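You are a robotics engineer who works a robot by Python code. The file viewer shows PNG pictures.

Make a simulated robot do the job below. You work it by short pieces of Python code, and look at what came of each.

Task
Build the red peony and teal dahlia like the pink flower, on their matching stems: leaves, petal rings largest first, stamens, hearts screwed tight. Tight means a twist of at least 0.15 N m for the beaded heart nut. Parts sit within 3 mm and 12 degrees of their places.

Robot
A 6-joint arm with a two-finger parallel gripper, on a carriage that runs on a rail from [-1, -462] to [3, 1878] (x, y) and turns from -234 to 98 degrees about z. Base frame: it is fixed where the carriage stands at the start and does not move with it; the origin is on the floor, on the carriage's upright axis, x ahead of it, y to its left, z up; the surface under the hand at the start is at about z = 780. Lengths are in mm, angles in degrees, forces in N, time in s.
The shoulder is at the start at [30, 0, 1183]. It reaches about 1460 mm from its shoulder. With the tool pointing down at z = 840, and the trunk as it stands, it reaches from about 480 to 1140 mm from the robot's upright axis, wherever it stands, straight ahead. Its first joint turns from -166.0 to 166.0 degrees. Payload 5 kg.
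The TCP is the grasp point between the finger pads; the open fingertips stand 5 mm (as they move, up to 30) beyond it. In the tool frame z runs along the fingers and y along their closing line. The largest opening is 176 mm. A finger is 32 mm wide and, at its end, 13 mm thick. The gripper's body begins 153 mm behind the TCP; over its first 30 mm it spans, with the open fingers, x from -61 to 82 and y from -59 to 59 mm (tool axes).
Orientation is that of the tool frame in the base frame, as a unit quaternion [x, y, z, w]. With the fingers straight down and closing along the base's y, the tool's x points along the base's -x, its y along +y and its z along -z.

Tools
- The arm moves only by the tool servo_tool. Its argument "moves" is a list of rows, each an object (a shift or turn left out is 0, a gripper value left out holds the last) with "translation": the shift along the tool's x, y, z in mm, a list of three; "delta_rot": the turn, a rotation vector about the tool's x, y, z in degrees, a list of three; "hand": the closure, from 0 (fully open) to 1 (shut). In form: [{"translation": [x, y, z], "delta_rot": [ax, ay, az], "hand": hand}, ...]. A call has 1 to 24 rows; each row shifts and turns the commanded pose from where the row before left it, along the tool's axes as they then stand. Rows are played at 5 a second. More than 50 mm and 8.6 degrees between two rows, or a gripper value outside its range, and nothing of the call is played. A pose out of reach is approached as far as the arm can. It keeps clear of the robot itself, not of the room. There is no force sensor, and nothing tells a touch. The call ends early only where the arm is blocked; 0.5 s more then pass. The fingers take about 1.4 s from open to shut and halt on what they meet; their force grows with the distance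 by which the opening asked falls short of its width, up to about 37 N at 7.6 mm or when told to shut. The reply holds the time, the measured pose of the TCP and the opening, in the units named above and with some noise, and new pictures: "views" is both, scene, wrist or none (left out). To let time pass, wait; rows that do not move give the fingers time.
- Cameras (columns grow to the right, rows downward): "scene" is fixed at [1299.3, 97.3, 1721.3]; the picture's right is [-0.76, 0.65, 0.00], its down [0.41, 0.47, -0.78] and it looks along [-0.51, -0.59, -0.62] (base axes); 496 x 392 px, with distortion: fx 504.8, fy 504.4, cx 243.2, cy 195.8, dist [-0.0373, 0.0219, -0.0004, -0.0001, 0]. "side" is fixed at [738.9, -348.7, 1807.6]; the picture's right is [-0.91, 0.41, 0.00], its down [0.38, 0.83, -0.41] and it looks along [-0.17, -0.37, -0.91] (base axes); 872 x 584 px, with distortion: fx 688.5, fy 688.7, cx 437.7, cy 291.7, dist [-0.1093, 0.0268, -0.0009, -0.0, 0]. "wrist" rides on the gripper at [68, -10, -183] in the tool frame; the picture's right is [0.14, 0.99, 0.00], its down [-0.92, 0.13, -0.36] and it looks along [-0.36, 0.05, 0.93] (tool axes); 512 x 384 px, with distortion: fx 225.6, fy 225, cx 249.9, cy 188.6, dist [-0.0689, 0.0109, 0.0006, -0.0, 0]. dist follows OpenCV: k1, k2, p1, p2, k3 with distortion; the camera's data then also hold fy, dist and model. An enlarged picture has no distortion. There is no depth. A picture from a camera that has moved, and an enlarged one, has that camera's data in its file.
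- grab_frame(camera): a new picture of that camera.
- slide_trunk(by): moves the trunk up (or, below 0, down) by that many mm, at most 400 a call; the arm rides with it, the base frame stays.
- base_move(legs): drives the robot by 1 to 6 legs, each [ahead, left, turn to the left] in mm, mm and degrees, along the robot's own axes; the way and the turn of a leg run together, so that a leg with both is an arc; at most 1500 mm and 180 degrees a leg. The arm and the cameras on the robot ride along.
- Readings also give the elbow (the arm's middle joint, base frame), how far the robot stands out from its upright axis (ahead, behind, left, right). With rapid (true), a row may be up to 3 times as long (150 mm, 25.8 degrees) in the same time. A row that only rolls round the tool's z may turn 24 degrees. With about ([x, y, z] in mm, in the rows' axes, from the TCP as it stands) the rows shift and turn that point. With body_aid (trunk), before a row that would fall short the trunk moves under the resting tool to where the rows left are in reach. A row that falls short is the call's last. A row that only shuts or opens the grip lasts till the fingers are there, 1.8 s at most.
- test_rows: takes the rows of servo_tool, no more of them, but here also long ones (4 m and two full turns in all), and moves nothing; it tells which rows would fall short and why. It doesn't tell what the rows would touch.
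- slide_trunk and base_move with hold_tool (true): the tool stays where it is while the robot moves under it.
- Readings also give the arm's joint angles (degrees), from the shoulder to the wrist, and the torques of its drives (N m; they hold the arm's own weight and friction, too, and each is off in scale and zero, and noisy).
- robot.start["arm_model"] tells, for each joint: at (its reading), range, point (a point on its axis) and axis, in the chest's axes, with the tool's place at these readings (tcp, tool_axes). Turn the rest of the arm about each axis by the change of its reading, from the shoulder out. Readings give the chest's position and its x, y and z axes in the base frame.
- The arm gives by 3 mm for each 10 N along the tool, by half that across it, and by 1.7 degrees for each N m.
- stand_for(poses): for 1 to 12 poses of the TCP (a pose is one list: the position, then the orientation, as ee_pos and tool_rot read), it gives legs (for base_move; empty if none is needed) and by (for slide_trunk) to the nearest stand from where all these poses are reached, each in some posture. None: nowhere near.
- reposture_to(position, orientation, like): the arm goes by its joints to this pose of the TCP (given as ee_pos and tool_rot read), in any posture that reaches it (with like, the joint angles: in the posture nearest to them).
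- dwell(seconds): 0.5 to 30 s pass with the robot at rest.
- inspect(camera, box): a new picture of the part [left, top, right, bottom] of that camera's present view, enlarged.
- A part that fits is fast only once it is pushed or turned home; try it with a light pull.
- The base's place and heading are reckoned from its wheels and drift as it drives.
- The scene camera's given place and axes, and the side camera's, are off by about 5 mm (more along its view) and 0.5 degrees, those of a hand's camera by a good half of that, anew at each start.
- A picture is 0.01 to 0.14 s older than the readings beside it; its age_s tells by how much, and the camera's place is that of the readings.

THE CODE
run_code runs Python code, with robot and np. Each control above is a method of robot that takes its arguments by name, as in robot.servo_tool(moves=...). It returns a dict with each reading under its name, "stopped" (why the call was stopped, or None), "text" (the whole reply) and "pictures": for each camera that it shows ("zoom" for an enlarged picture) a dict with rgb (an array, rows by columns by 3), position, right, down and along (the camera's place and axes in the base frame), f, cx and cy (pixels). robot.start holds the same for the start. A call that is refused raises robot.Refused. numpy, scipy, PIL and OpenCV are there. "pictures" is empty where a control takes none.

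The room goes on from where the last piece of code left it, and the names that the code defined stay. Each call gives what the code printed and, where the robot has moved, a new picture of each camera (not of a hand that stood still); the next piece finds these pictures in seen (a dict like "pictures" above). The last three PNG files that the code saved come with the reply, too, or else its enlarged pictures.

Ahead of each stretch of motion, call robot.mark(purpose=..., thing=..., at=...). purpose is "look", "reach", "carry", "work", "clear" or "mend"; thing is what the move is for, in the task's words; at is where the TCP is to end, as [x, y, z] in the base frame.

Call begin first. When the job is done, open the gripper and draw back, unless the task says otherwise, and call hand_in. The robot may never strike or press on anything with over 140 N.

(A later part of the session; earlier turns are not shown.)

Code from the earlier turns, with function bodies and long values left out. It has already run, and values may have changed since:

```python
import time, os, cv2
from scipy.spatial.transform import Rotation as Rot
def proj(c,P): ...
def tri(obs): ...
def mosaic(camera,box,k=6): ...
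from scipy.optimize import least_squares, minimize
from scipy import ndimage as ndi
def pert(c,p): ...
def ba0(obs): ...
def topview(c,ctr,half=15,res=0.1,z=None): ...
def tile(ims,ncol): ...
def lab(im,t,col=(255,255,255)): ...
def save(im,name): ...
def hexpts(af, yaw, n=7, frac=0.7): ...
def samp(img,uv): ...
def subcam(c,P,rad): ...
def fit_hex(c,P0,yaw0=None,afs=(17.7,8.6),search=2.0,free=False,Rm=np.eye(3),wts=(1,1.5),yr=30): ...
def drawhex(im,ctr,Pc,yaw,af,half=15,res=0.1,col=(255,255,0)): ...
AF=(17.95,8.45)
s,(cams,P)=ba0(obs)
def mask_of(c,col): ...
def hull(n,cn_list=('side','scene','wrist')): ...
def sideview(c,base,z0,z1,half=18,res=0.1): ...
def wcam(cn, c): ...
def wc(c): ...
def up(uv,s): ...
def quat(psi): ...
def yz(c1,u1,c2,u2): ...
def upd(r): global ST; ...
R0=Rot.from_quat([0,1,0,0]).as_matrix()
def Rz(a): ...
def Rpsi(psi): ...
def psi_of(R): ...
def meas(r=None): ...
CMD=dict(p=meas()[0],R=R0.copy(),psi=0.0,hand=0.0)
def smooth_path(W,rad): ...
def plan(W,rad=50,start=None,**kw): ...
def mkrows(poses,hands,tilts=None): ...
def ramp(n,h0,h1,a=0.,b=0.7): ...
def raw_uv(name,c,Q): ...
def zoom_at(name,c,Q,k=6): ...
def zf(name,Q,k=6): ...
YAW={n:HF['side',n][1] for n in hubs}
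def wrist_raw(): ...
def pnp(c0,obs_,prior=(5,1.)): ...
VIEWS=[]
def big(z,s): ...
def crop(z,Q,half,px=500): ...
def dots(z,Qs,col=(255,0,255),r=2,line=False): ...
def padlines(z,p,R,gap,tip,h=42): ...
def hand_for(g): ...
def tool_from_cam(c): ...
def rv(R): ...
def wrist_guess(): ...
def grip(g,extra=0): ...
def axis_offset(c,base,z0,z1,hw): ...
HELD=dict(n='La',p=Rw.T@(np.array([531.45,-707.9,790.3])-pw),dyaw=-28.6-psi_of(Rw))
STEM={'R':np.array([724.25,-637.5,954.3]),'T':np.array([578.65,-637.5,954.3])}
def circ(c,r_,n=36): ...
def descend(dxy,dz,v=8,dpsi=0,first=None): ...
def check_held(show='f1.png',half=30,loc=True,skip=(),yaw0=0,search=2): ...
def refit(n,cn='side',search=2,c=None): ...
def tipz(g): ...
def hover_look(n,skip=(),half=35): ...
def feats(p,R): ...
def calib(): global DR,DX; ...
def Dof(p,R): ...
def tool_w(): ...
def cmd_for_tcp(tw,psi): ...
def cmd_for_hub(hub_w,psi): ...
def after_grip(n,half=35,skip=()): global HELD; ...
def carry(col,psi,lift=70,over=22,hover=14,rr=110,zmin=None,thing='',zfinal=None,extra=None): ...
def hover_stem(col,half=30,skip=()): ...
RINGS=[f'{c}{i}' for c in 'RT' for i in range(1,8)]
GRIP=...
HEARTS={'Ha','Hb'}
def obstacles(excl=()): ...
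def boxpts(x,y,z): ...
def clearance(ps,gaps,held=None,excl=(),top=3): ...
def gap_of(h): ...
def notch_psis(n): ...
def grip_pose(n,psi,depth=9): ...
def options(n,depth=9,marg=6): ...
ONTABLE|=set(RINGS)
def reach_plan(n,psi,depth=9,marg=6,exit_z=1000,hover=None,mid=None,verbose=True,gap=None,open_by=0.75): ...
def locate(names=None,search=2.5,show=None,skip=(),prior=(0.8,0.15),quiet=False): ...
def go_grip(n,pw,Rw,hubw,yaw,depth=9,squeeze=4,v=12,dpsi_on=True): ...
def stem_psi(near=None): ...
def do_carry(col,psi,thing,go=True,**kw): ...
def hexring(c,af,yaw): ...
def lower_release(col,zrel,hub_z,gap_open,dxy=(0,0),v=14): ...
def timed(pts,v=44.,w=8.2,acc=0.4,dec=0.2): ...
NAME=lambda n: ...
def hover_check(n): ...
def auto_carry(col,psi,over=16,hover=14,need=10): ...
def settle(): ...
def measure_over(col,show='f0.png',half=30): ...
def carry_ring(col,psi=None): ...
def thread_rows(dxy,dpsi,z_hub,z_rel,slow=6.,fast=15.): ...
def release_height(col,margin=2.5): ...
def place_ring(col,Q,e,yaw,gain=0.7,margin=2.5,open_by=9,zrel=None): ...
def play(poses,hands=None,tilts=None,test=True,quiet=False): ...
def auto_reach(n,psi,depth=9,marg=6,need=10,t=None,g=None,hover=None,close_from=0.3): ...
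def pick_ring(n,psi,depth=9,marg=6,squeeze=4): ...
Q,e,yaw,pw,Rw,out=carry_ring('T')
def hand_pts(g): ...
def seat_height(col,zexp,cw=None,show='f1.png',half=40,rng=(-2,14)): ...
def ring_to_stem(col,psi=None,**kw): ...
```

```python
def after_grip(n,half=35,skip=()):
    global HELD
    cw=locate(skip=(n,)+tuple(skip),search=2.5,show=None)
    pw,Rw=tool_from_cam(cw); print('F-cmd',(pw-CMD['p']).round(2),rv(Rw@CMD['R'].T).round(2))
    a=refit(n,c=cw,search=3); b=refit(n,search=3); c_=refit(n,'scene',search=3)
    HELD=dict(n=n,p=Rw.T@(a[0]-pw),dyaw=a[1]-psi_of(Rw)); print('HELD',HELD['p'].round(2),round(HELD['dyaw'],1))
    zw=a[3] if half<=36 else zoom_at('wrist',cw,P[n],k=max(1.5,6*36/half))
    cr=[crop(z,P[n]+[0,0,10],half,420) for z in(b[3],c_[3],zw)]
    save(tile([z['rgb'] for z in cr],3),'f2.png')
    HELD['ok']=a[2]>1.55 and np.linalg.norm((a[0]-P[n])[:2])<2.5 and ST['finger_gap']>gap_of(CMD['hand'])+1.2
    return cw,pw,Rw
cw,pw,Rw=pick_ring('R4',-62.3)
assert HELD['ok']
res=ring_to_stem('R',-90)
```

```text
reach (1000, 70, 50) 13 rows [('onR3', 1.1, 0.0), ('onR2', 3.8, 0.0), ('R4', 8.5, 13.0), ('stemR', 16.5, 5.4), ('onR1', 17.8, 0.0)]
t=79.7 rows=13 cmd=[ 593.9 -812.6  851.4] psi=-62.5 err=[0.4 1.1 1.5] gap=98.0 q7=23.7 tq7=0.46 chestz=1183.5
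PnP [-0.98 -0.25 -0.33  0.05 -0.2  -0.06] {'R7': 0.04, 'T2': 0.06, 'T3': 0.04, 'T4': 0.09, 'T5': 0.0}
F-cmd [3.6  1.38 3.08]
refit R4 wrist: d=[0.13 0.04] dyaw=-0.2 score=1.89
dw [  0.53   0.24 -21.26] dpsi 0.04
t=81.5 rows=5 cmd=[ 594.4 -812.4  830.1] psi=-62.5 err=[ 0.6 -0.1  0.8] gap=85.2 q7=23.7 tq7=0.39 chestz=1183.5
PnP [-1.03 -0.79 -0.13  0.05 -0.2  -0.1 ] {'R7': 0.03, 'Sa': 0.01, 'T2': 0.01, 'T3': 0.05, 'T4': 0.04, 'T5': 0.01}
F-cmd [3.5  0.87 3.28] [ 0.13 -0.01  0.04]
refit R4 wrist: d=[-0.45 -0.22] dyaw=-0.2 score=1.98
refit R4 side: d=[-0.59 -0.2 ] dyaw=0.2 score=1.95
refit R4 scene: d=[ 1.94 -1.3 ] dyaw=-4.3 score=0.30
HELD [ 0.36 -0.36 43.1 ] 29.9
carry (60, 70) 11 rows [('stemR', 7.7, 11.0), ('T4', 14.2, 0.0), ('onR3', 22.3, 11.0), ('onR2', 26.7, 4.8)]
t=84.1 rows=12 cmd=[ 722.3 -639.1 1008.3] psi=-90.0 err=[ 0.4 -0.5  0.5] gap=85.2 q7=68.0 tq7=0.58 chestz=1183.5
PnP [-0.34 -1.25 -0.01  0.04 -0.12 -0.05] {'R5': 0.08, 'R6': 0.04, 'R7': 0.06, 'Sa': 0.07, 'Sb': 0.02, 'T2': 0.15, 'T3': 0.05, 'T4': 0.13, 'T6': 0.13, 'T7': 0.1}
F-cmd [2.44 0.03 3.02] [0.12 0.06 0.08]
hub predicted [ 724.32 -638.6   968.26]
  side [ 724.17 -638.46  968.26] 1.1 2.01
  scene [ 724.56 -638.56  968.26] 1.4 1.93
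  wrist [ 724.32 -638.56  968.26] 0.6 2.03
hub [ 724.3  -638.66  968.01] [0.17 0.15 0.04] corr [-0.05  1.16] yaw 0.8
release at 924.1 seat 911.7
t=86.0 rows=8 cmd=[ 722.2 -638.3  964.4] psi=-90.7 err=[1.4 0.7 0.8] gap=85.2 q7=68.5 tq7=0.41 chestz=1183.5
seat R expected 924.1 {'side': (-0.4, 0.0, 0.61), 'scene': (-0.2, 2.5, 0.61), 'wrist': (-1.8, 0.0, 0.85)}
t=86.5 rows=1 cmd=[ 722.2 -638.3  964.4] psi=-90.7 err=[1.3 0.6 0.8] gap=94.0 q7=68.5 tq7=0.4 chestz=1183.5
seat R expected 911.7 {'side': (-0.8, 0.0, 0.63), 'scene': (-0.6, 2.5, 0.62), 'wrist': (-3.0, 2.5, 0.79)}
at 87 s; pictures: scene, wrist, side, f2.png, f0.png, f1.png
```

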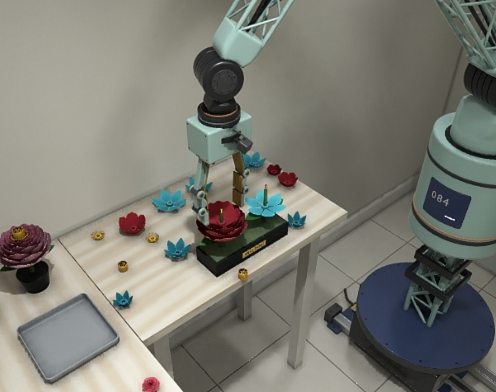

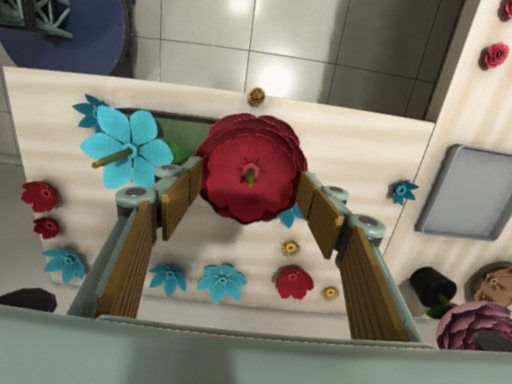

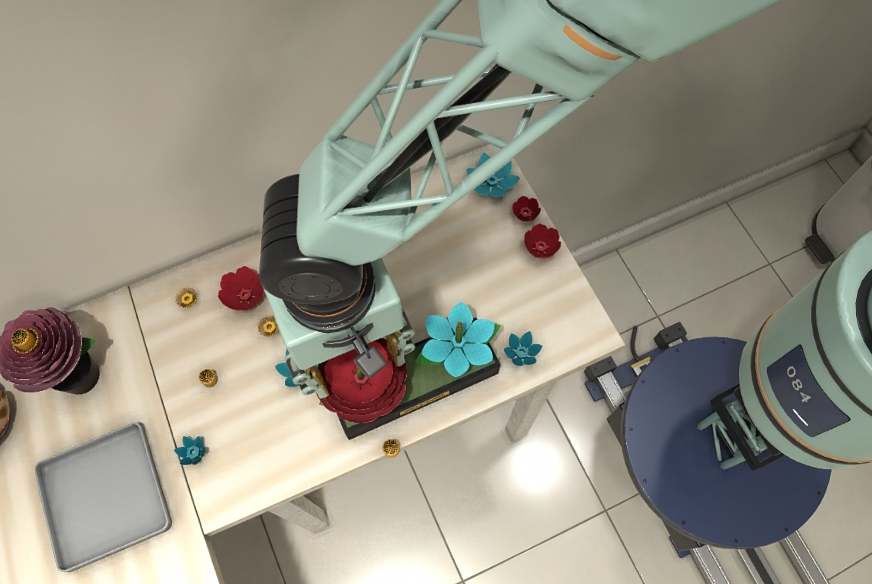

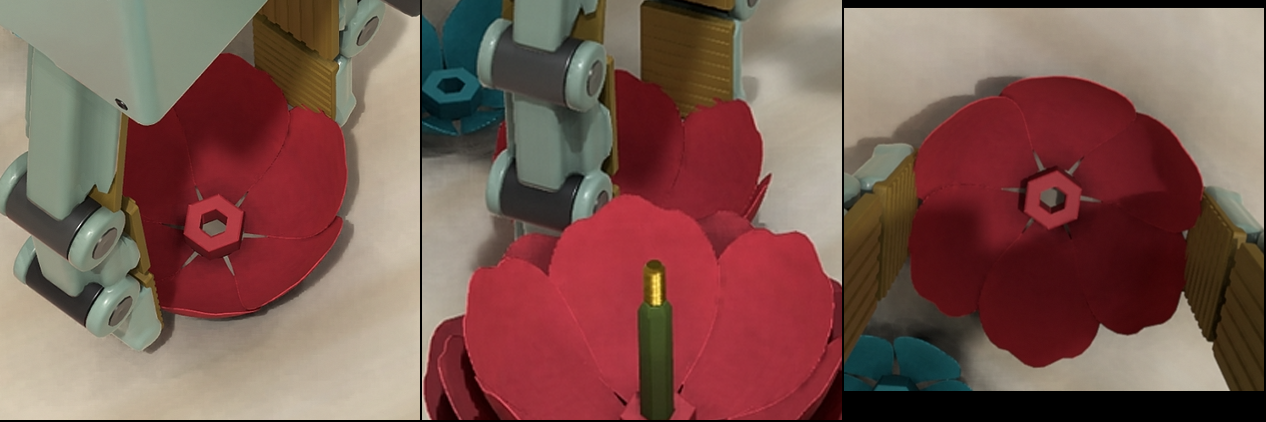

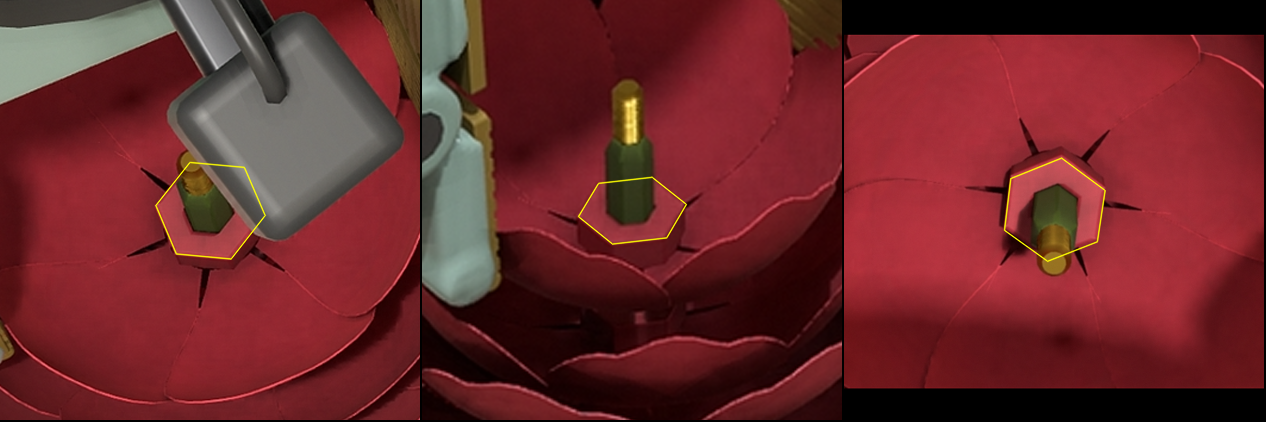

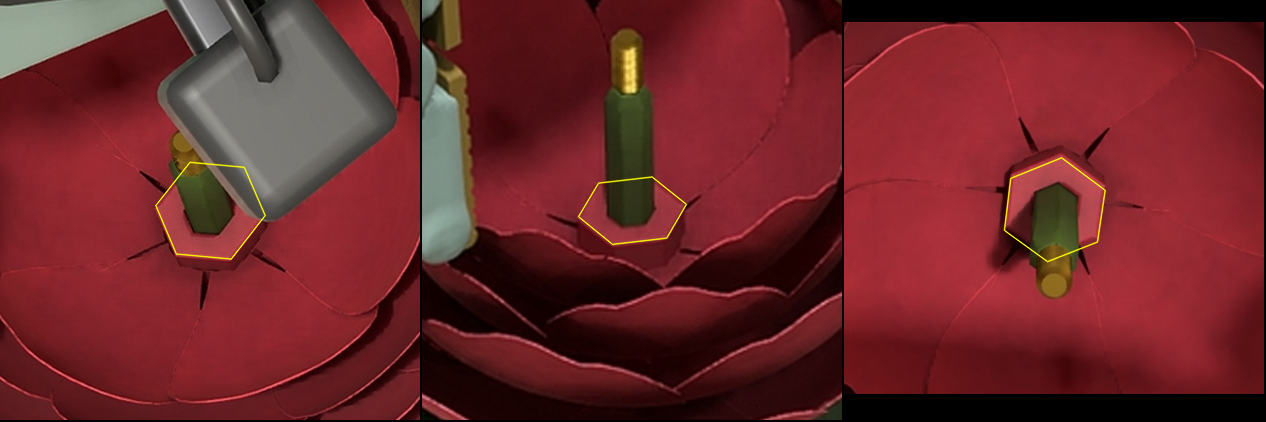

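```python
TILT=0.0; CMD['tilt']=0.0
def Rpsi(psi,tilt=None): return Rz(psi)@R0@Rot.from_euler('y',TILT if tilt is None else tilt,degrees=True).as_matrix()
def mkrows(poses,hands,tilts=None):
    p,R=CMD['p'].copy(),CMD['R'].copy(); rows=[];states=[]
    tl=ramp(len(poses),CMD['tilt'],TILT,0.2,0.6)
    for i,(q,h) in enumerate(zip(poses,hands)):
        Rn=Rpsi(q[3],tl[i])
        row=dict(translation=[float(x) for x in R.T@(q[:3]-p)],delta_rot=[float(x) for x in np.degrees(Rot.from_matrix(R.T@Rn).as_rotvec())])
        if h is not None: row['hand']=float(np.clip(h,0,1))
        rows.append(row); p,R=q[:3].copy(),Rn; states.append((p,R,q[3],h))
    return rows,states
_play=play
def play(poses,hands=None,tilts=None,test=True,quiet=False):
    r=_play(poses,hands,None,test); CMD['tilt']=TILT; return r
def grip_pose(n,psi,depth=9):
    y,zc=GRIP[n]; return cmd_for_tcp(P[n]+[0,0,zc]-Rpsi(psi)@[0,0,tipz(2*y)-depth],psi-0.2)
def go_grip(n,pw,Rw,hubw,yaw,depth=9,squeeze=4,v=12,dpsi_on=True):
    y,zc=GRIP[n]
    dw=np.r_[hubw[:2],P[n][2]+zc]-Rw@[0,0,tipz(2*y)-depth]-pw
    dpsi=((yaw+(30 if n in RINGS and int(n[1])%2 else 0)-90-psi_of(Rw))+30)%60-30 if dpsi_on else 0
    print('dw',dw.round(2),'dpsi',round(dpsi,2))
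    assert np.linalg.norm(dw[:2])<4 and abs(dpsi)<4
    ps=descend(dw[:2],-dw[2],v=v,dpsi=dpsi,first=5)
    ps=np.vstack([ps,ps[-1:]]); hs=[None]*(len(ps)-1)+[hand_for(2*y-squeeze)]
    return play(ps,hs,test=False)
TILT=-3.0
print(Rpsi(-90)@[0,0,-333])
cw,pw,Rw=pick_ring('T2',-102.9,depth=7.5,marg=5)
```

```text
[ -0.          17.42787343 332.54363507]
reach (np.float64(986.4126046021747), 70, 50) 12 rows [('onR4', 1.7, 0.0), ('onR3', 2.8, 0.0), ('T4', 3.3, 12.0), ('T2', 6.5, 12.0), ('onR2', 11.8, 0.0)]
t=89.4 rows=12 cmd=[ 699.4 -912.5  833.4] psi=-103.1 err=[ 0.7 -0.4  0.9] gap=98.0 q7=68.2 tq7=0.43 chestz=1183.5
PnP [-0.66 -0.15  0.36 -0.11 -0.07  0.15] {'R5': 0.03, 'Sa': 0.02, 'Sb': 0.04}
F-cmd [3.61 1.33 4.02]
refit T2 wrist: d=[ 0.12 -0.16] dyaw=-0.0 score=2.04
dw [  0.39   0.41 -21.  ] dpsi -0.12
t=91.2 rows=5 cmd=[ 699.8 -912.1  812.4] psi=-103.2 err=[ 0.4 -0.   1.4] gap=89.2 q7=68.9 tq7=0.44 chestz=1183.5
PnP [-0.51  0.29  0.38 -0.02 -0.1  -0.02] {'R5': 0.05, 'Sa': 0.01, 'Sb': 0.04}
F-cmd [3.61 2.11 3.92] [0.06 0.07 0.1 ]
refit T2 wrist: d=[-0.05 -0.45] dyaw=0.2 score=2.03
refit T2 side: d=[-0.22 -0.26] dyaw=0.3 score=1.92
refit T2 scene: d=[-0.21 -0.33] dyaw=1.1 score=2.02
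HELD [-0.76  0.09 26.11] 90.4
at 91 s; pictures: scene, wrist, side, f2.png
```

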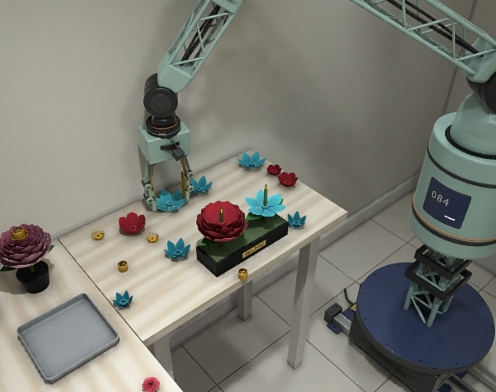

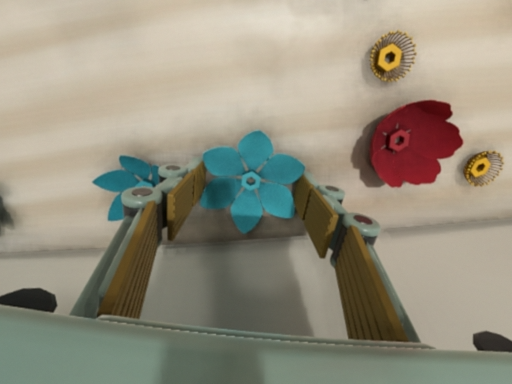

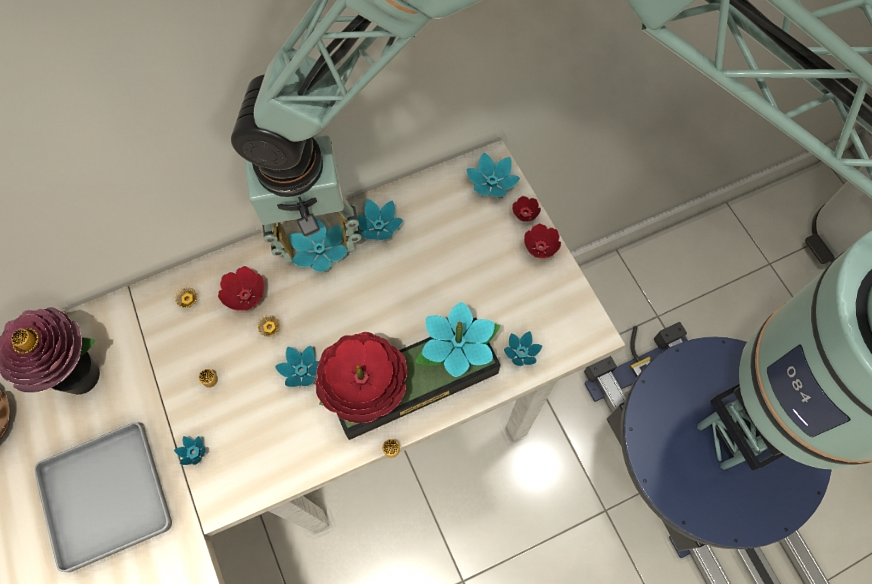

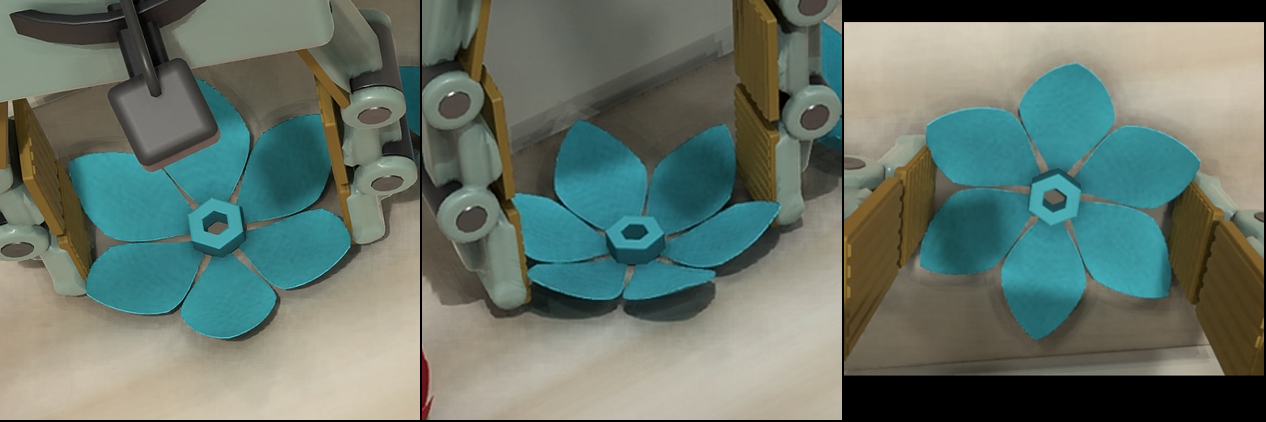

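```python
def descent_clear(col,psi,margin=2.5,open_by=9):
    sv=dict(CMD); t=cmd_for_hub(np.r_[STEM[col][:2],release_height(col,margin)],psi); CMD.update(p=t[:3]+[0,0,70],psi=psi)
    cl=clearance(np.array([t]),[ST['finger_gap']+open_by],excl=(HELD['n'],'stem'+col,'fl'+col),top=2); CMD.update(sv); print('descent clear',cl); return cl[0][1]
def ring_to_stem(col,psi=None,**kw):
    assert HELD['ok'] and descent_clear(col,stem_psi(psi))>5
    Q,e,yaw,pw,Rw,out=carry_ring(col,psi)
    assert np.linalg.norm(e)<1.8 and abs(Q[2]-968.3)<2
    return place_ring(col,Q,e,yaw,**kw)
res=ring_to_stem('T',-90,margin=2.5)
```

```text
descent clear [('onR2', 13.7, 1.0), ('onR3', 14.6, 1.0)]
carry (60, 70) 13 rows [('T4', 6.7, 0.0), ('stemT', 7.1, 13.0), ('wall', 23.0, 1.0), ('R5', 30.8, 0.0)]
t=94.2 rows=14 cmd=[ 575.7 -635.6  991.4] psi=-90.6 err=[0.3 0.3 2.1] gap=89.2 q7=70.6 tq7=0.46 chestz=1183.5
PnP [ 0.65  0.56  0.5  -0.04 -0.21 -0.05] {'T4': 0.02, 'T6': 0.02}
F-cmd [4.18 0.64 3.56] [ 0.04 -0.04  0.08]
hub predicted [ 579.97 -637.1   968.89]
  side [ 578.99 -637.85  968.89] -0.8 2.0
  scene [ 578.25 -638.69  968.89] -0.0 2.01
  wrist [ 580.   -637.11  968.89] -0.6 2.05
hub [ 579.71 -636.91  970.59] [0.49 0.2  0.5 ] corr [-1.06 -0.59] yaw -0.7
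Traceback (most recent call last):
  File "code57", line 10, in <module>
    res=ring_to_stem('T',-90,margin=2.5)
  File "code57", line 8, in ring_to_stem
    assert np.linalg.norm(e)<1.8 and abs(Q[2]-968.3)<2
           ^^^^^^^^^^^^^^^^^^^^^^^^^^^^^^^^^^^^^^^^^^^
AssertionError
at 94 s; pictures: scene, wrist, side, f0.png
```

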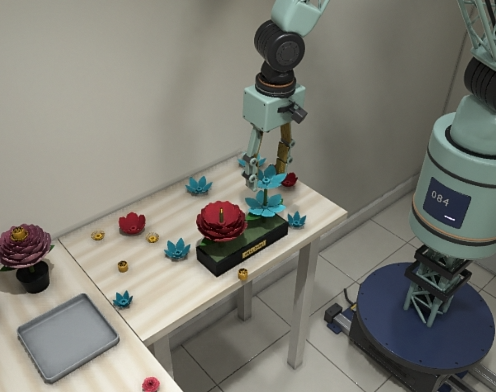

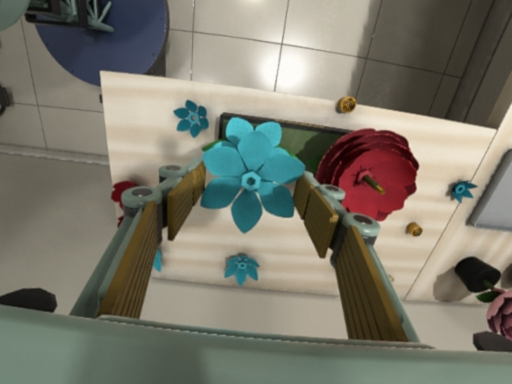

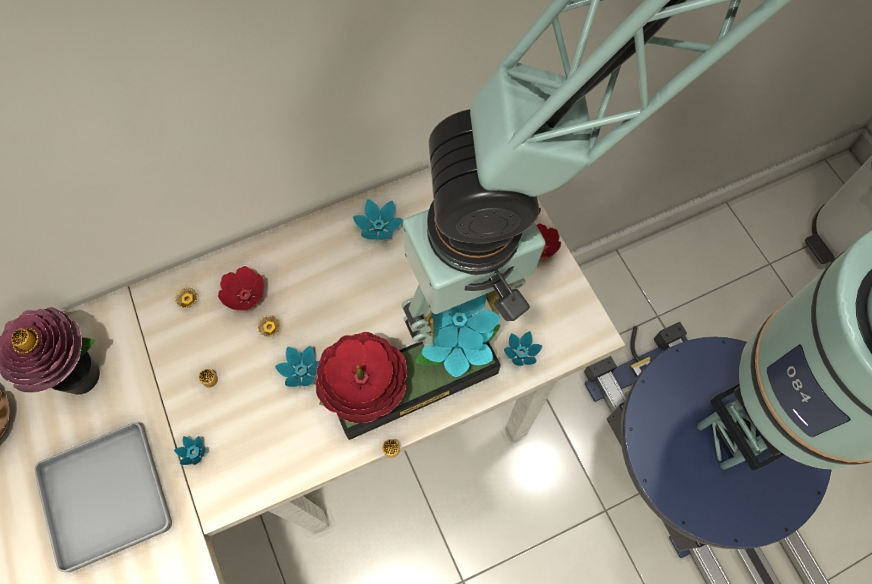

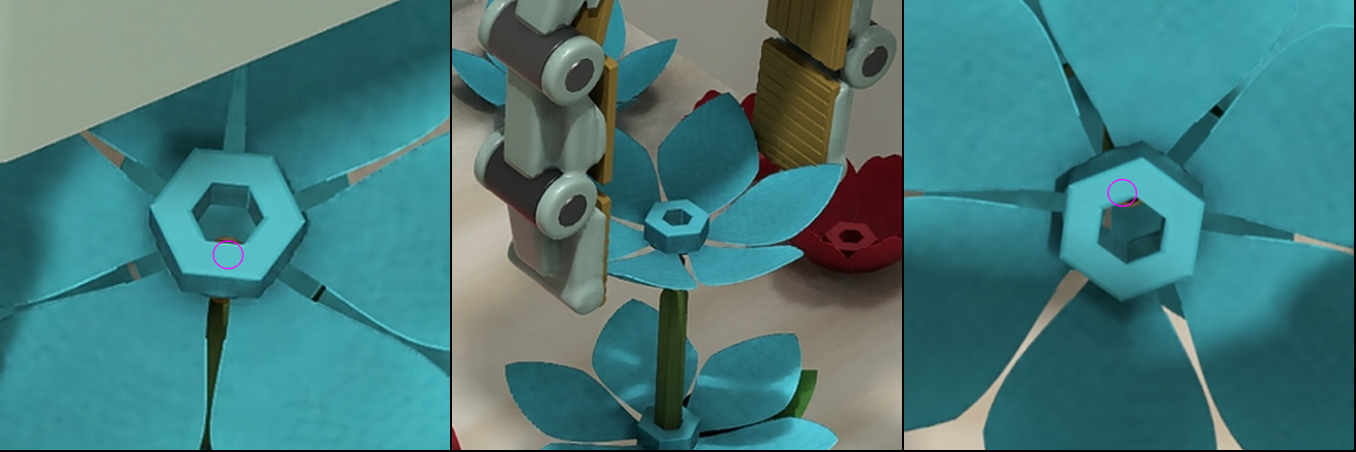

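```python
print(tri([(out[c][3],proj(out[c][3],out[c][0])) for c in('side','scene')]))
VIEWS[-1]['bad']=True
settle()
Q,e,yaw,pw,Rw,out=measure_over('T')
print(tri([(out[c][3],proj(out[c][3],out[c][0])) for c in('side','scene')]))
```

```text
(array([ 577.83465601, -638.28485877,  968.02799292]), [np.float64(0.0803045973985451), np.float64(0.08030459739859612)])
PnP [ 0.66  0.54  0.52 -0.04 -0.21 -0.04] {'T4': 0.02, 'T6': 0.02}
F-cmd [4.21 0.62 3.58] [ 0.04 -0.04  0.09]
hub predicted [ 579.99 -637.12  968.92]
  side [ 578.87 -637.79  968.92] -1.0 2.01
  scene [ 578.25 -638.59  968.92] 0.2 2.01
  wrist [ 580.03 -637.13  968.92] -0.3 2.05
hub [ 579.67 -636.88  970.6 ] [0.54 0.19 0.49] corr [-1.02 -0.62] yaw -0.7
(array([ 579.12395385, -637.54193733,  969.89309389]), [np.float64(0.10705286757823418), np.float64(0.1070528675784339)])
at 95 s; pictures: scene, wrist, side, f0.png
```

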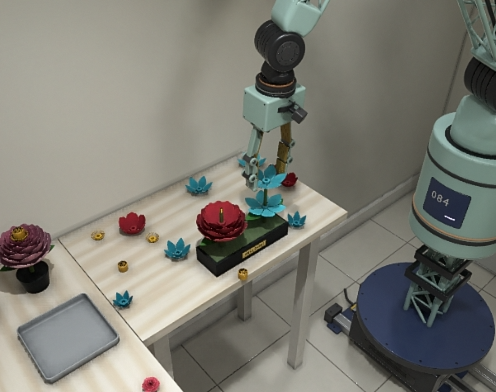

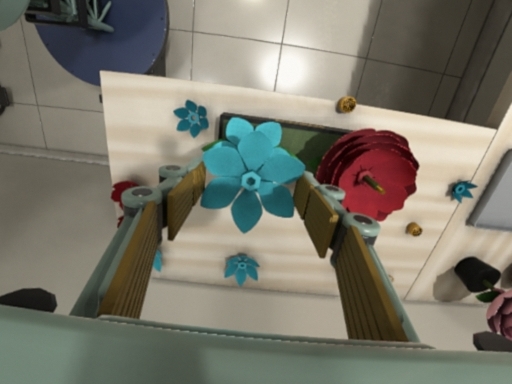

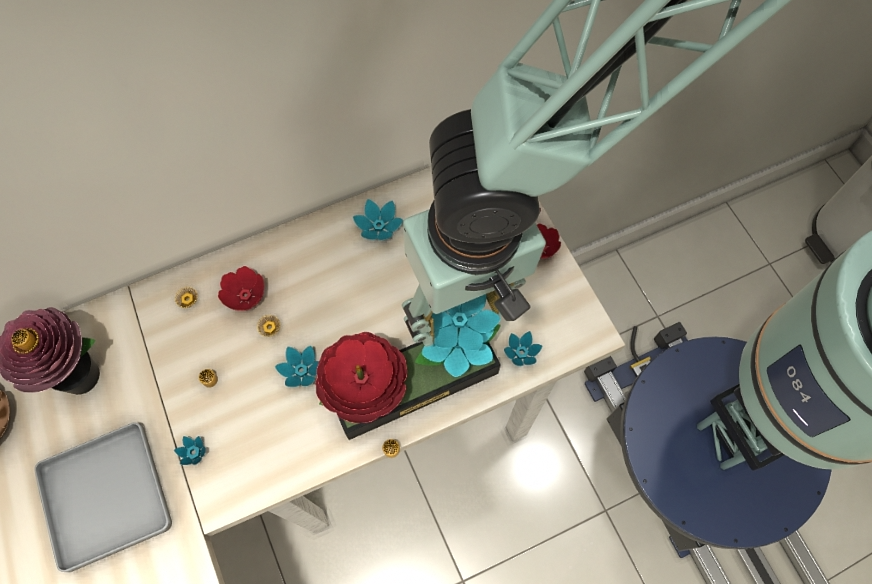

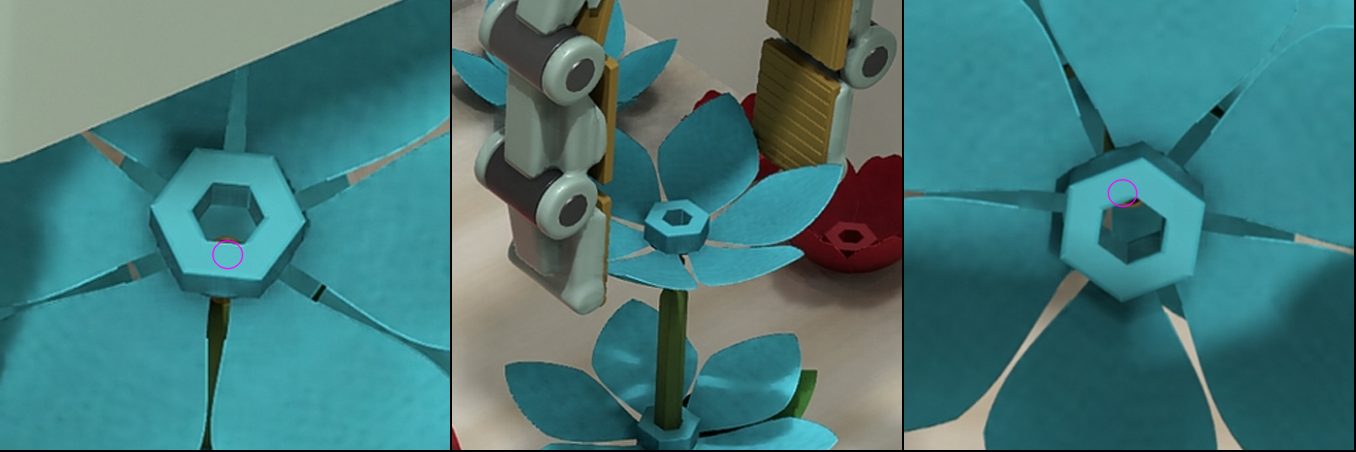

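```python
VIEWS[-1]['bad']=True
def measure_over(col,show='f0.png',half=30):
    cw,pw,Rw,out=check_held(show=None); nl=len(VIEWS[-1]['names'])
    good={cn:v for cn,v in out.items() if v[2]>1.55}
    use=[cn for cn in good if cn!='wrist' or nl>=4 or len(good)<3]
    if len(use)>=2: Q,res=tri([(good[cn][3],proj(good[cn][3],good[cn][0])) for cn in use])
    else: Q=good[use[0]][0]; res=[0]
    yaw=np.mean([v[1] for cn,v in good.items() if cn!='scene'] or [0])
    e=STEM[col][:2]-Q[:2]; print('hub',Q.round(2),use,np.round(res,2),'corr',e.round(2),'yaw',round(yaw,1))
    out['sure']=('side' in good and 'scene' in good) or (nl>=4 and 'wrist' in good)
    if show:
        ims=[]
        for cn in('side','scene','wrist'):
            z=crop(out[cn][3],Q+[0,0,-3],half if cn!='scene' else 60,420)
            if cn!='scene': dots(z,circ(STEM[col],2),line=True)
            ims.append(z['rgb'])
        save(tile(ims,3),show)
    return Q,e,yaw,pw,Rw,out
def ring_to_stem(col,psi=None,**kw):
    global LAST
    assert HELD['ok'] and descent_clear(col,stem_psi(psi))>5
    LAST=carry_ring(col,psi); Q,e,yaw,pw,Rw,out=LAST
    assert out['sure'] and np.linalg.norm(e)<1.8 and abs(Q[2]-968.3)<2.5
    return place_ring(col,Q,e,yaw,**kw)
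Q=np.array([579.12,-637.54,969.9]); e=STEM['T'][:2]-Q[:2]
res=place_ring('T',Q,e,-0.7,gain=1,margin=3)
```

```text
release at 899.1 seat 895.7
t=96.9 rows=10 cmd=[ 575.2 -635.6  920.6] psi=-90.0 err=[ 0.8 -0.2  2.4] gap=89.2 q7=72.8 tq7=0.44 chestz=1183.5
seat T expected 899.1 {'side': (0.4, 0.0, 0.74), 'scene': (0.6, 2.5, 0.71), 'wrist': (-1.6, 5.0, 0.57)}
t=97.7 rows=1 cmd=[ 575.2 -635.6  920.6] psi=-90.0 err=[ 0.4 -0.   0.4] gap=97.2 q7=73.6 tq7=0.5 chestz=1183.5
seat T expected 895.7 {'side': (-0.6, 0.0, 0.74), 'scene': (-0.2, 0.0, 0.72), 'wrist': (-2.2, 0.0, 0.46)}
at 98 s; pictures: scene, wrist, side, f0.png, f1.png
```

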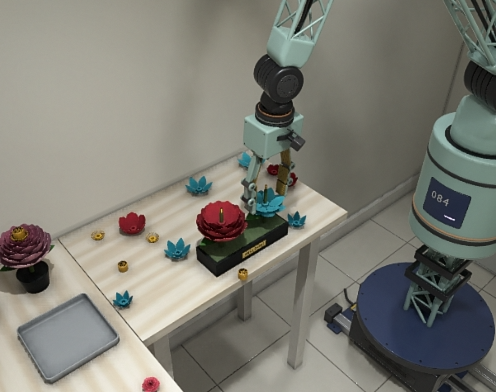

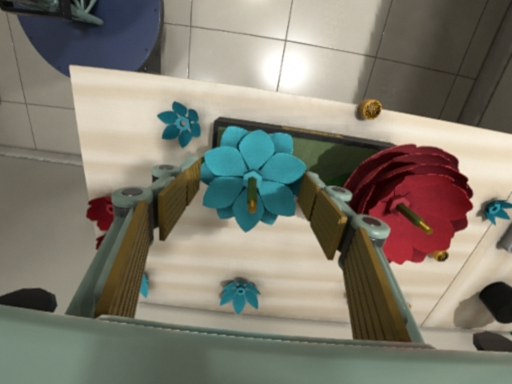

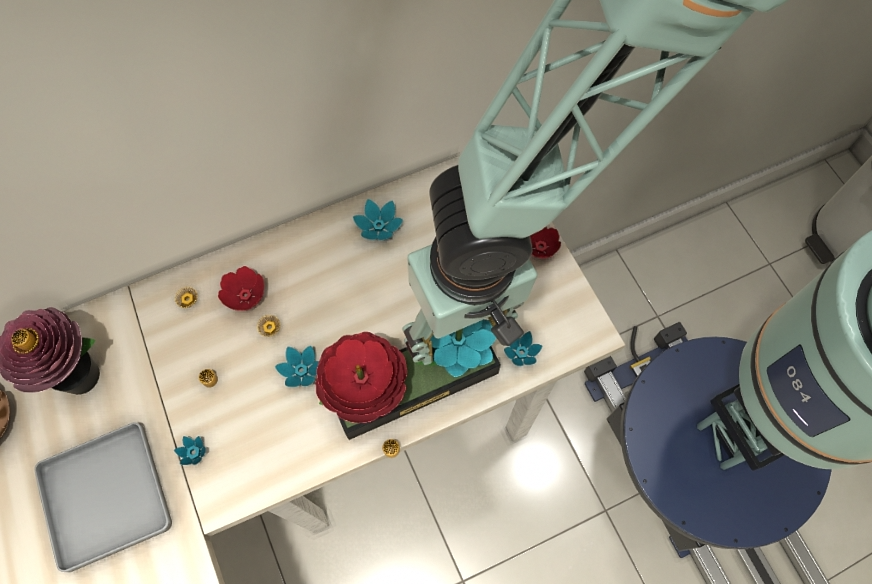

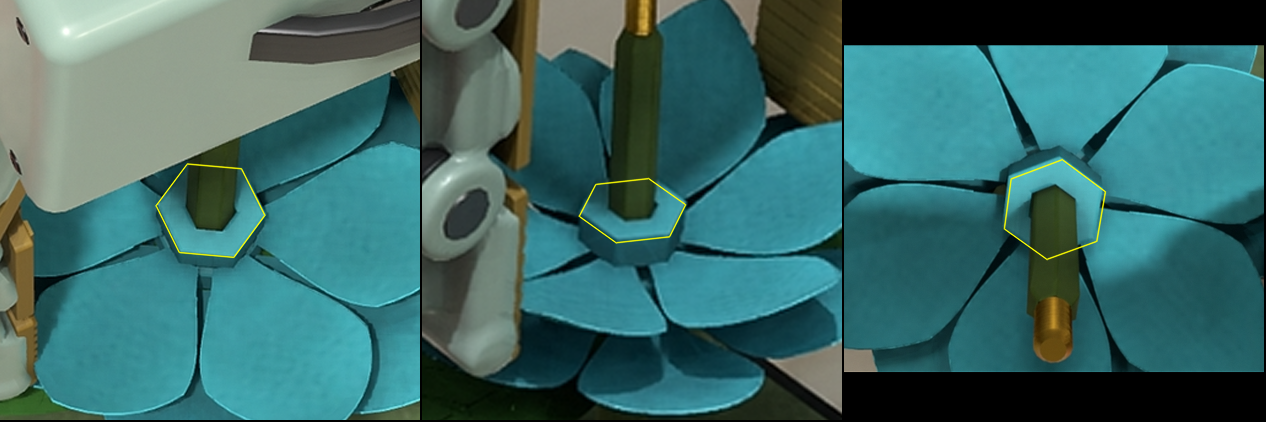

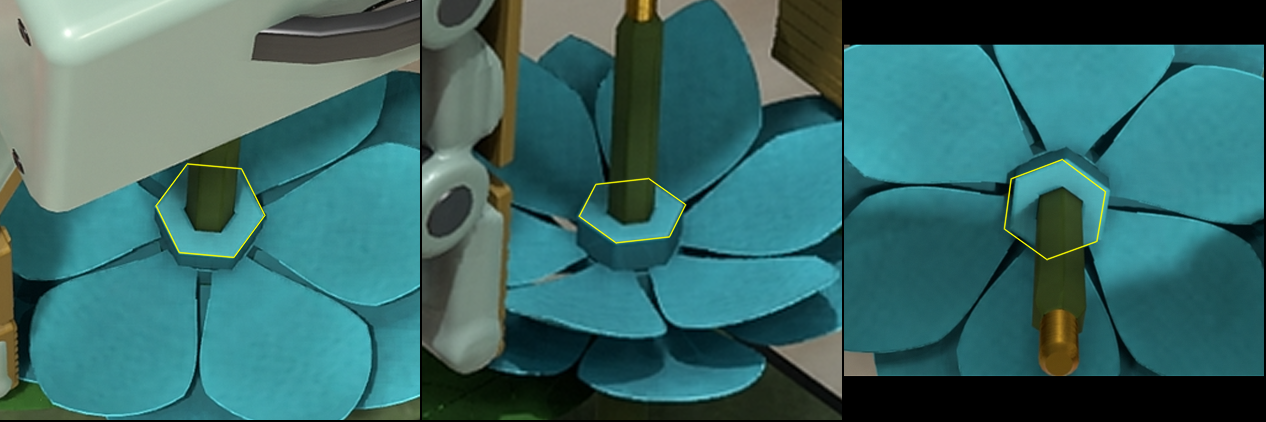

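```python
ims=[]
for n in('Ha','Hb'):
    for cn in('scene','side','wrist'):
        if n=='Hb' and cn=='wrist': continue
        ims.append(sideview(cams[cn],P[n].copy(),765 if cn!='side' else 735,820 if cn!='side' else 850,half=17,res=0.1)[:1150:(1 if cn!='side' else 2)])
save(tile(ims,5),'f1.png')
```

```text
at 98 s; pictures: f1.png
```

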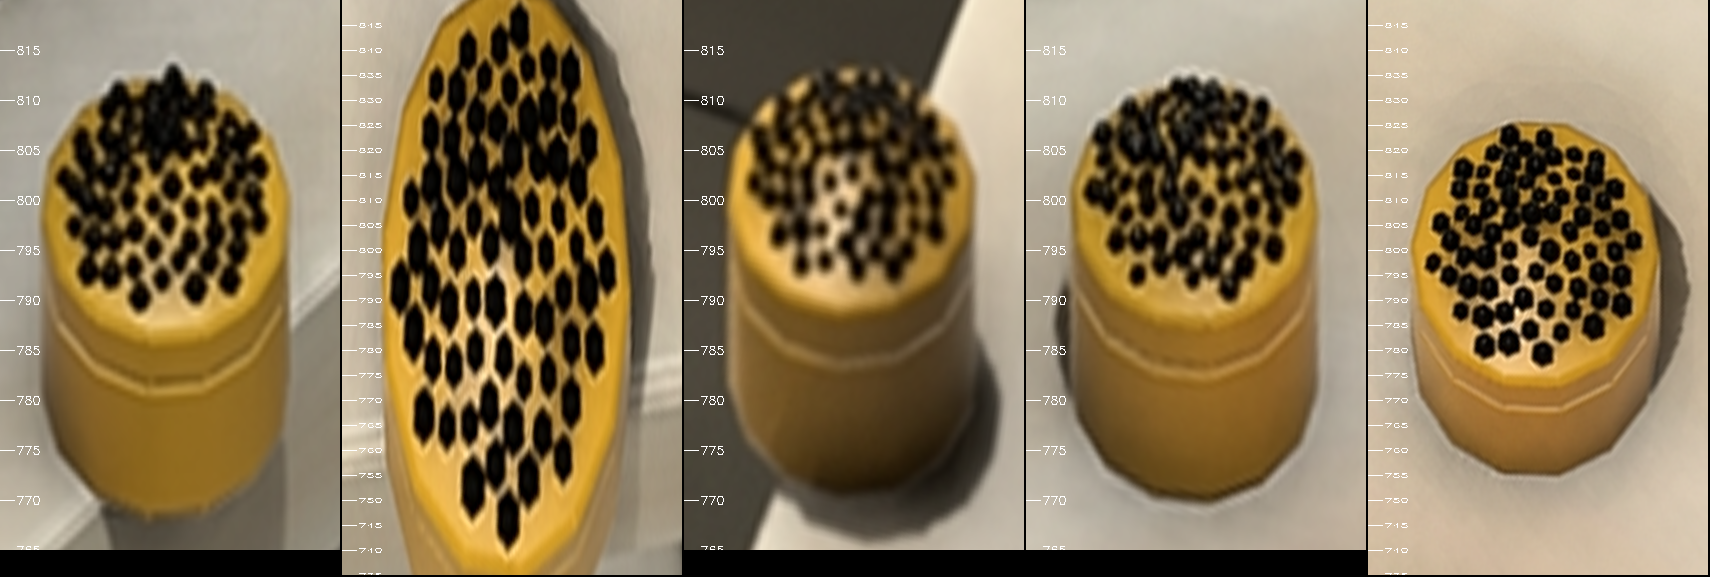

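```python
def sil_pts(c,B,prof,n=72):
    pts=np.vstack([circ(B+[0,0,z_],r_,48) for r_,z_ in prof]); uv=proj(c,pts)
    h=cv2.convexHull(uv.astype(np.float32),returnPoints=False)[:,0]; H=uv[h]; H=np.vstack([H,H[:1]]); Z=np.r_[pts[h,2],pts[h[0],2]]
    s=np.r_[0,np.cumsum(np.linalg.norm(np.diff(H,axis=0),axis=1))]; t=(np.arange(n)+.5)/n*s[-1]
    f=lambda t:np.stack([np.interp(t%s[-1],s,H[:,j]) for j in(0,1)],1)
    p=f(t); T=f(t+s[-1]/n*.5)-f(t-s[-1]/n*.5); T/=np.linalg.norm(T,axis=1,keepdims=True)
    return p,np.stack([T[:,1],-T[:,0]],1),np.interp(t,s,Z)-B[2]
def fit_sil(c,B,prof,search=2.,zmin=-99,step=0.25):
    c=subcam(c,B+[0,0,8],max(r_ for r_,_ in prof)+16); px=np.linalg.norm(B-c['pos'])/c['f']
    img=ndi.gaussian_filter(np.log(c['rgb'].astype(np.float32)+12),(0.7,0.7,0))
    p,N,Z=sil_pts(c,B,prof); m=Z>zmin; p,N=p[m],N[m]; u0=proj(c,B+[0,0,prof[-1][1]*.5])
    def sc(x,d):
        o=proj(c,B+[x[0],x[1],prof[-1][1]*.5])-u0; v=samp(img,np.stack([p+o+N*d,p+o-N*d])); return -np.mean(np.sqrt(np.linalg.norm(v[0]-v[1],axis=-1)+.003))
    g=np.arange(-search,search+.01,step); x=min(((sc((a,b),max(1.2,0.4/px)),a,b) for a in g for b in g))[1:]
    r=minimize(sc,x,args=(max(1.,0.25/px),),method='Nelder-Mead',options=dict(initial_simplex=np.array(x)+np.array([[0,0],[.2,0],[0,.2]]),xatol=.005))
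    return B+[r.x[0],r.x[1],0],-r.fun
HPROF=[(12.25,0.2),(12.25,17.0)]; SPROF=[(3,-10),(3,-1),(2,0)]
ims=[]
HB={}
for n in('Ha','Hb'):
    B=np.r_[P[n][:2],782.3]; fs=[]
    for cn in('side','scene'):
        Bf,sc=fit_sil(cams[cn],B,HPROF); print(n,cn,Bf.round(2),round(sc,2)); fs.append(Bf)
        z=crop(cams[cn],Bf+[0,0,9],20,400); im=np.ascontiguousarray(z['rgb']); cv2.polylines(im,[np.round(sil_pts(z,Bf,HPROF)[0]*16).astype(np.int32)],True,(255,0,255),1,cv2.LINE_AA,4); ims.append(im)
    HB[n]=np.mean(fs,0); P[n]=HB[n]+[0,0,19]
for col in 'RT':
    for cn in('side','scene'):
        z=zf(cn,STEM[col]); print(col,cn,fit_sil(cams[cn],STEM[col],SPROF,zmin=-9))
save(tile(ims,4),'f1.png')
cw=wrist_guess(); z=zoom_at('wrist',cw,STEM['R']); print(fit_sil(z,STEM['R'],SPROF,zmin=-9,search=3)); z=zoom_at('wrist',cw,HB['Ha']+[0,0,9]); print(fit_sil(z,HB['Ha'],HPROF,search=3))
```

```text
Ha side [ 723.65 -556.07  782.3 ] 0.73
Ha scene [ 723.65 -556.46  782.3 ] 0.87
Hb side [ 940.07 -771.64  782.3 ] 0.79
Hb scene [ 940.02 -771.8   782.3 ] 0.98
R side (array([ 724.21453617, -637.50148293,  954.3       ]), np.float64(0.9634759426116943))
R scene (array([ 724.00232887, -638.16454144,  954.3       ]), np.float64(0.7848826050758362))
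T side (array([ 578.55733614, -637.49144111,  954.3       ]), np.float64(1.037828803062439))
T scene (array([ 578.63083738, -637.70804995,  954.3       ]), np.float64(1.2531013488769531))
(array([ 724.4619361 , -636.63734389,  954.3       ]), np.float64(0.7159519791603088))
(array([ 723.23218292, -555.59496341,  782.3       ]), np.float64(0.7207781672477722))
at 98 s; pictures: f1.png
```

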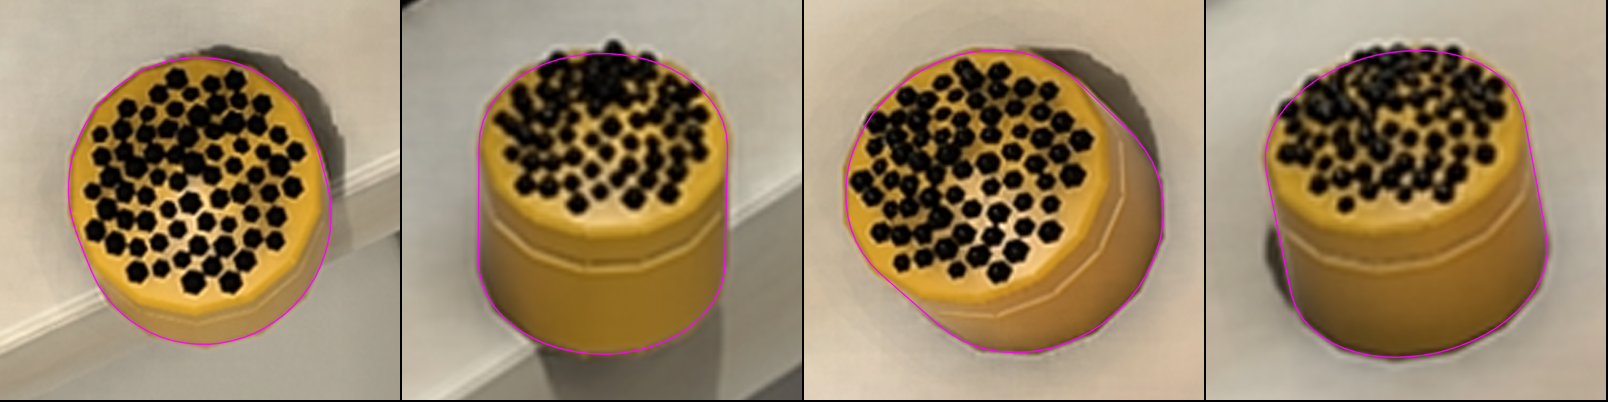

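```python
FREE_STUD={'R','T'}
def locate(names=None,search=2.5,show=None,skip=(),prior=(0.8,0.15),quiet=False):
    c0=wrist_guess(); ob=[];nm=[];raw=None; pw_,Rw_=tool_w()
    def vis(Q):
        q=c0['R']@(Q-c0['pos'])
        if q[2]<50 or np.hypot(*q[:2])/q[2]>1.45: return False
        u,v=raw_uv('wrist',c0,Q); return 12<u<500 and 12<v<300+(u/512)*42
    def add(n,Q,Qf):
        q=c0['R']@(Qf-c0['pos']); ob.append((Q.copy(),q[:2]/q[2])); nm.append(n)
    for n in sorted(ONTABLE):
        if n in skip or not vis(P[n]): continue
        z=zoom_at('wrist',c0,P[n]); Pc,yaw,_,sc=fit_hex(z,P[n],yaw0=YAW[n],afs=AF,search=search,yr=0)
        if sc>1.6 and abs(yaw-YAW[n])<4: add(n,P[n],Pc)
    if len(ob)<6:
        for n in sorted(HEARTS):
            if n in skip or not vis(HB[n]+[0,0,9]): continue
            Bf,sc=fit_sil(zoom_at('wrist',c0,HB[n]+[0,0,9]),HB[n],HPROF,search=2)
            if sc>0.66: add(n,HB[n]+[0,0,9],Bf+[0,0,9])
        for col in sorted(FREE_STUD):
            if np.linalg.norm(pw_[:2]-STEM[col][:2])<40 or not vis(STEM[col]): continue
            Bf,sc=fit_sil(zoom_at('wrist',c0,STEM[col]),STEM[col],SPROF,zmin=-9,search=1.5)
            if sc>0.68: add('stud'+col,STEM[col]-[0,0,3],Bf-[0,0,3])
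    c=c0
    while ob:
        c,x,res,cov=pnp(c0,ob,prior); rn=np.linalg.norm(res,axis=1)
        if rn.max()>0.5 and len(ob)>2: i=rn.argmax(); print('dropped',nm[i],rn[i].round(2)); del ob[i],nm[i]
        else: print('PnP',x.round(2),{n:round(float(r_),2) for n,r_ in zip(nm,rn)}); break
    if not ob: print('no landmarks')
    VIEWS.append(dict(meas=meas(),cmd=dict(CMD),obs=ob,names=nm,cam=c,q=ST['joint angles']))
    return c
cw,pw,Rw=pick_ring('T3',-96.5,depth=7.5,marg=6)
```

```text
reach (985, 70, 50) 14 rows [('onT2', -2.9, 0.0), ('onT1', 1.4, 0.0), ('T3', 7.0, 14.0), ('onR2', 13.3, 0.0), ('onR3', 15.1, 0.0)]
t=100.9 rows=14 cmd=[ 376.5 -911.1  838.4] psi=-96.7 err=[0.9 0.4 1. ] gap=93.4 q7=49.6 tq7=0.24 chestz=1183.5
PnP [-0.38  0.21  0.96 -0.01 -0.03  0.26] {'R7': 0.03, 'T4': 0.02}
F-cmd [5.11 0.81 4.28]
refit T3 wrist: d=[ 0.   -0.27] dyaw=0.2 score=2.07
dw [ -0.05  -0.45 -20.46] dpsi -0.07
t=102.5 rows=5 cmd=[ 376.4 -911.6  817.9] psi=-96.8 err=[ 0.5 -0.4  1.2] gap=81.2 q7=51.8 tq7=0.51 chestz=1183.5
PnP [-0.49 -0.08  0.73 -0.04 -0.01  0.02] {'R7': 0.02, 'T4': 0.01}
F-cmd [4.59 0.46 4.11] [0.04 0.16 0.14]
refit T3 wrist: d=[-0.64  0.15] dyaw=0.3 score=2.07
refit T3 side: d=[-0.54  0.39] dyaw=-0.2 score=1.74
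refit T3 scene: d=[-0.77  0.43] dyaw=1.4 score=1.79
HELD [ 1.37 -0.16 31.69] 120.4
at 103 s; pictures: scene, wrist, side, f2.png
```

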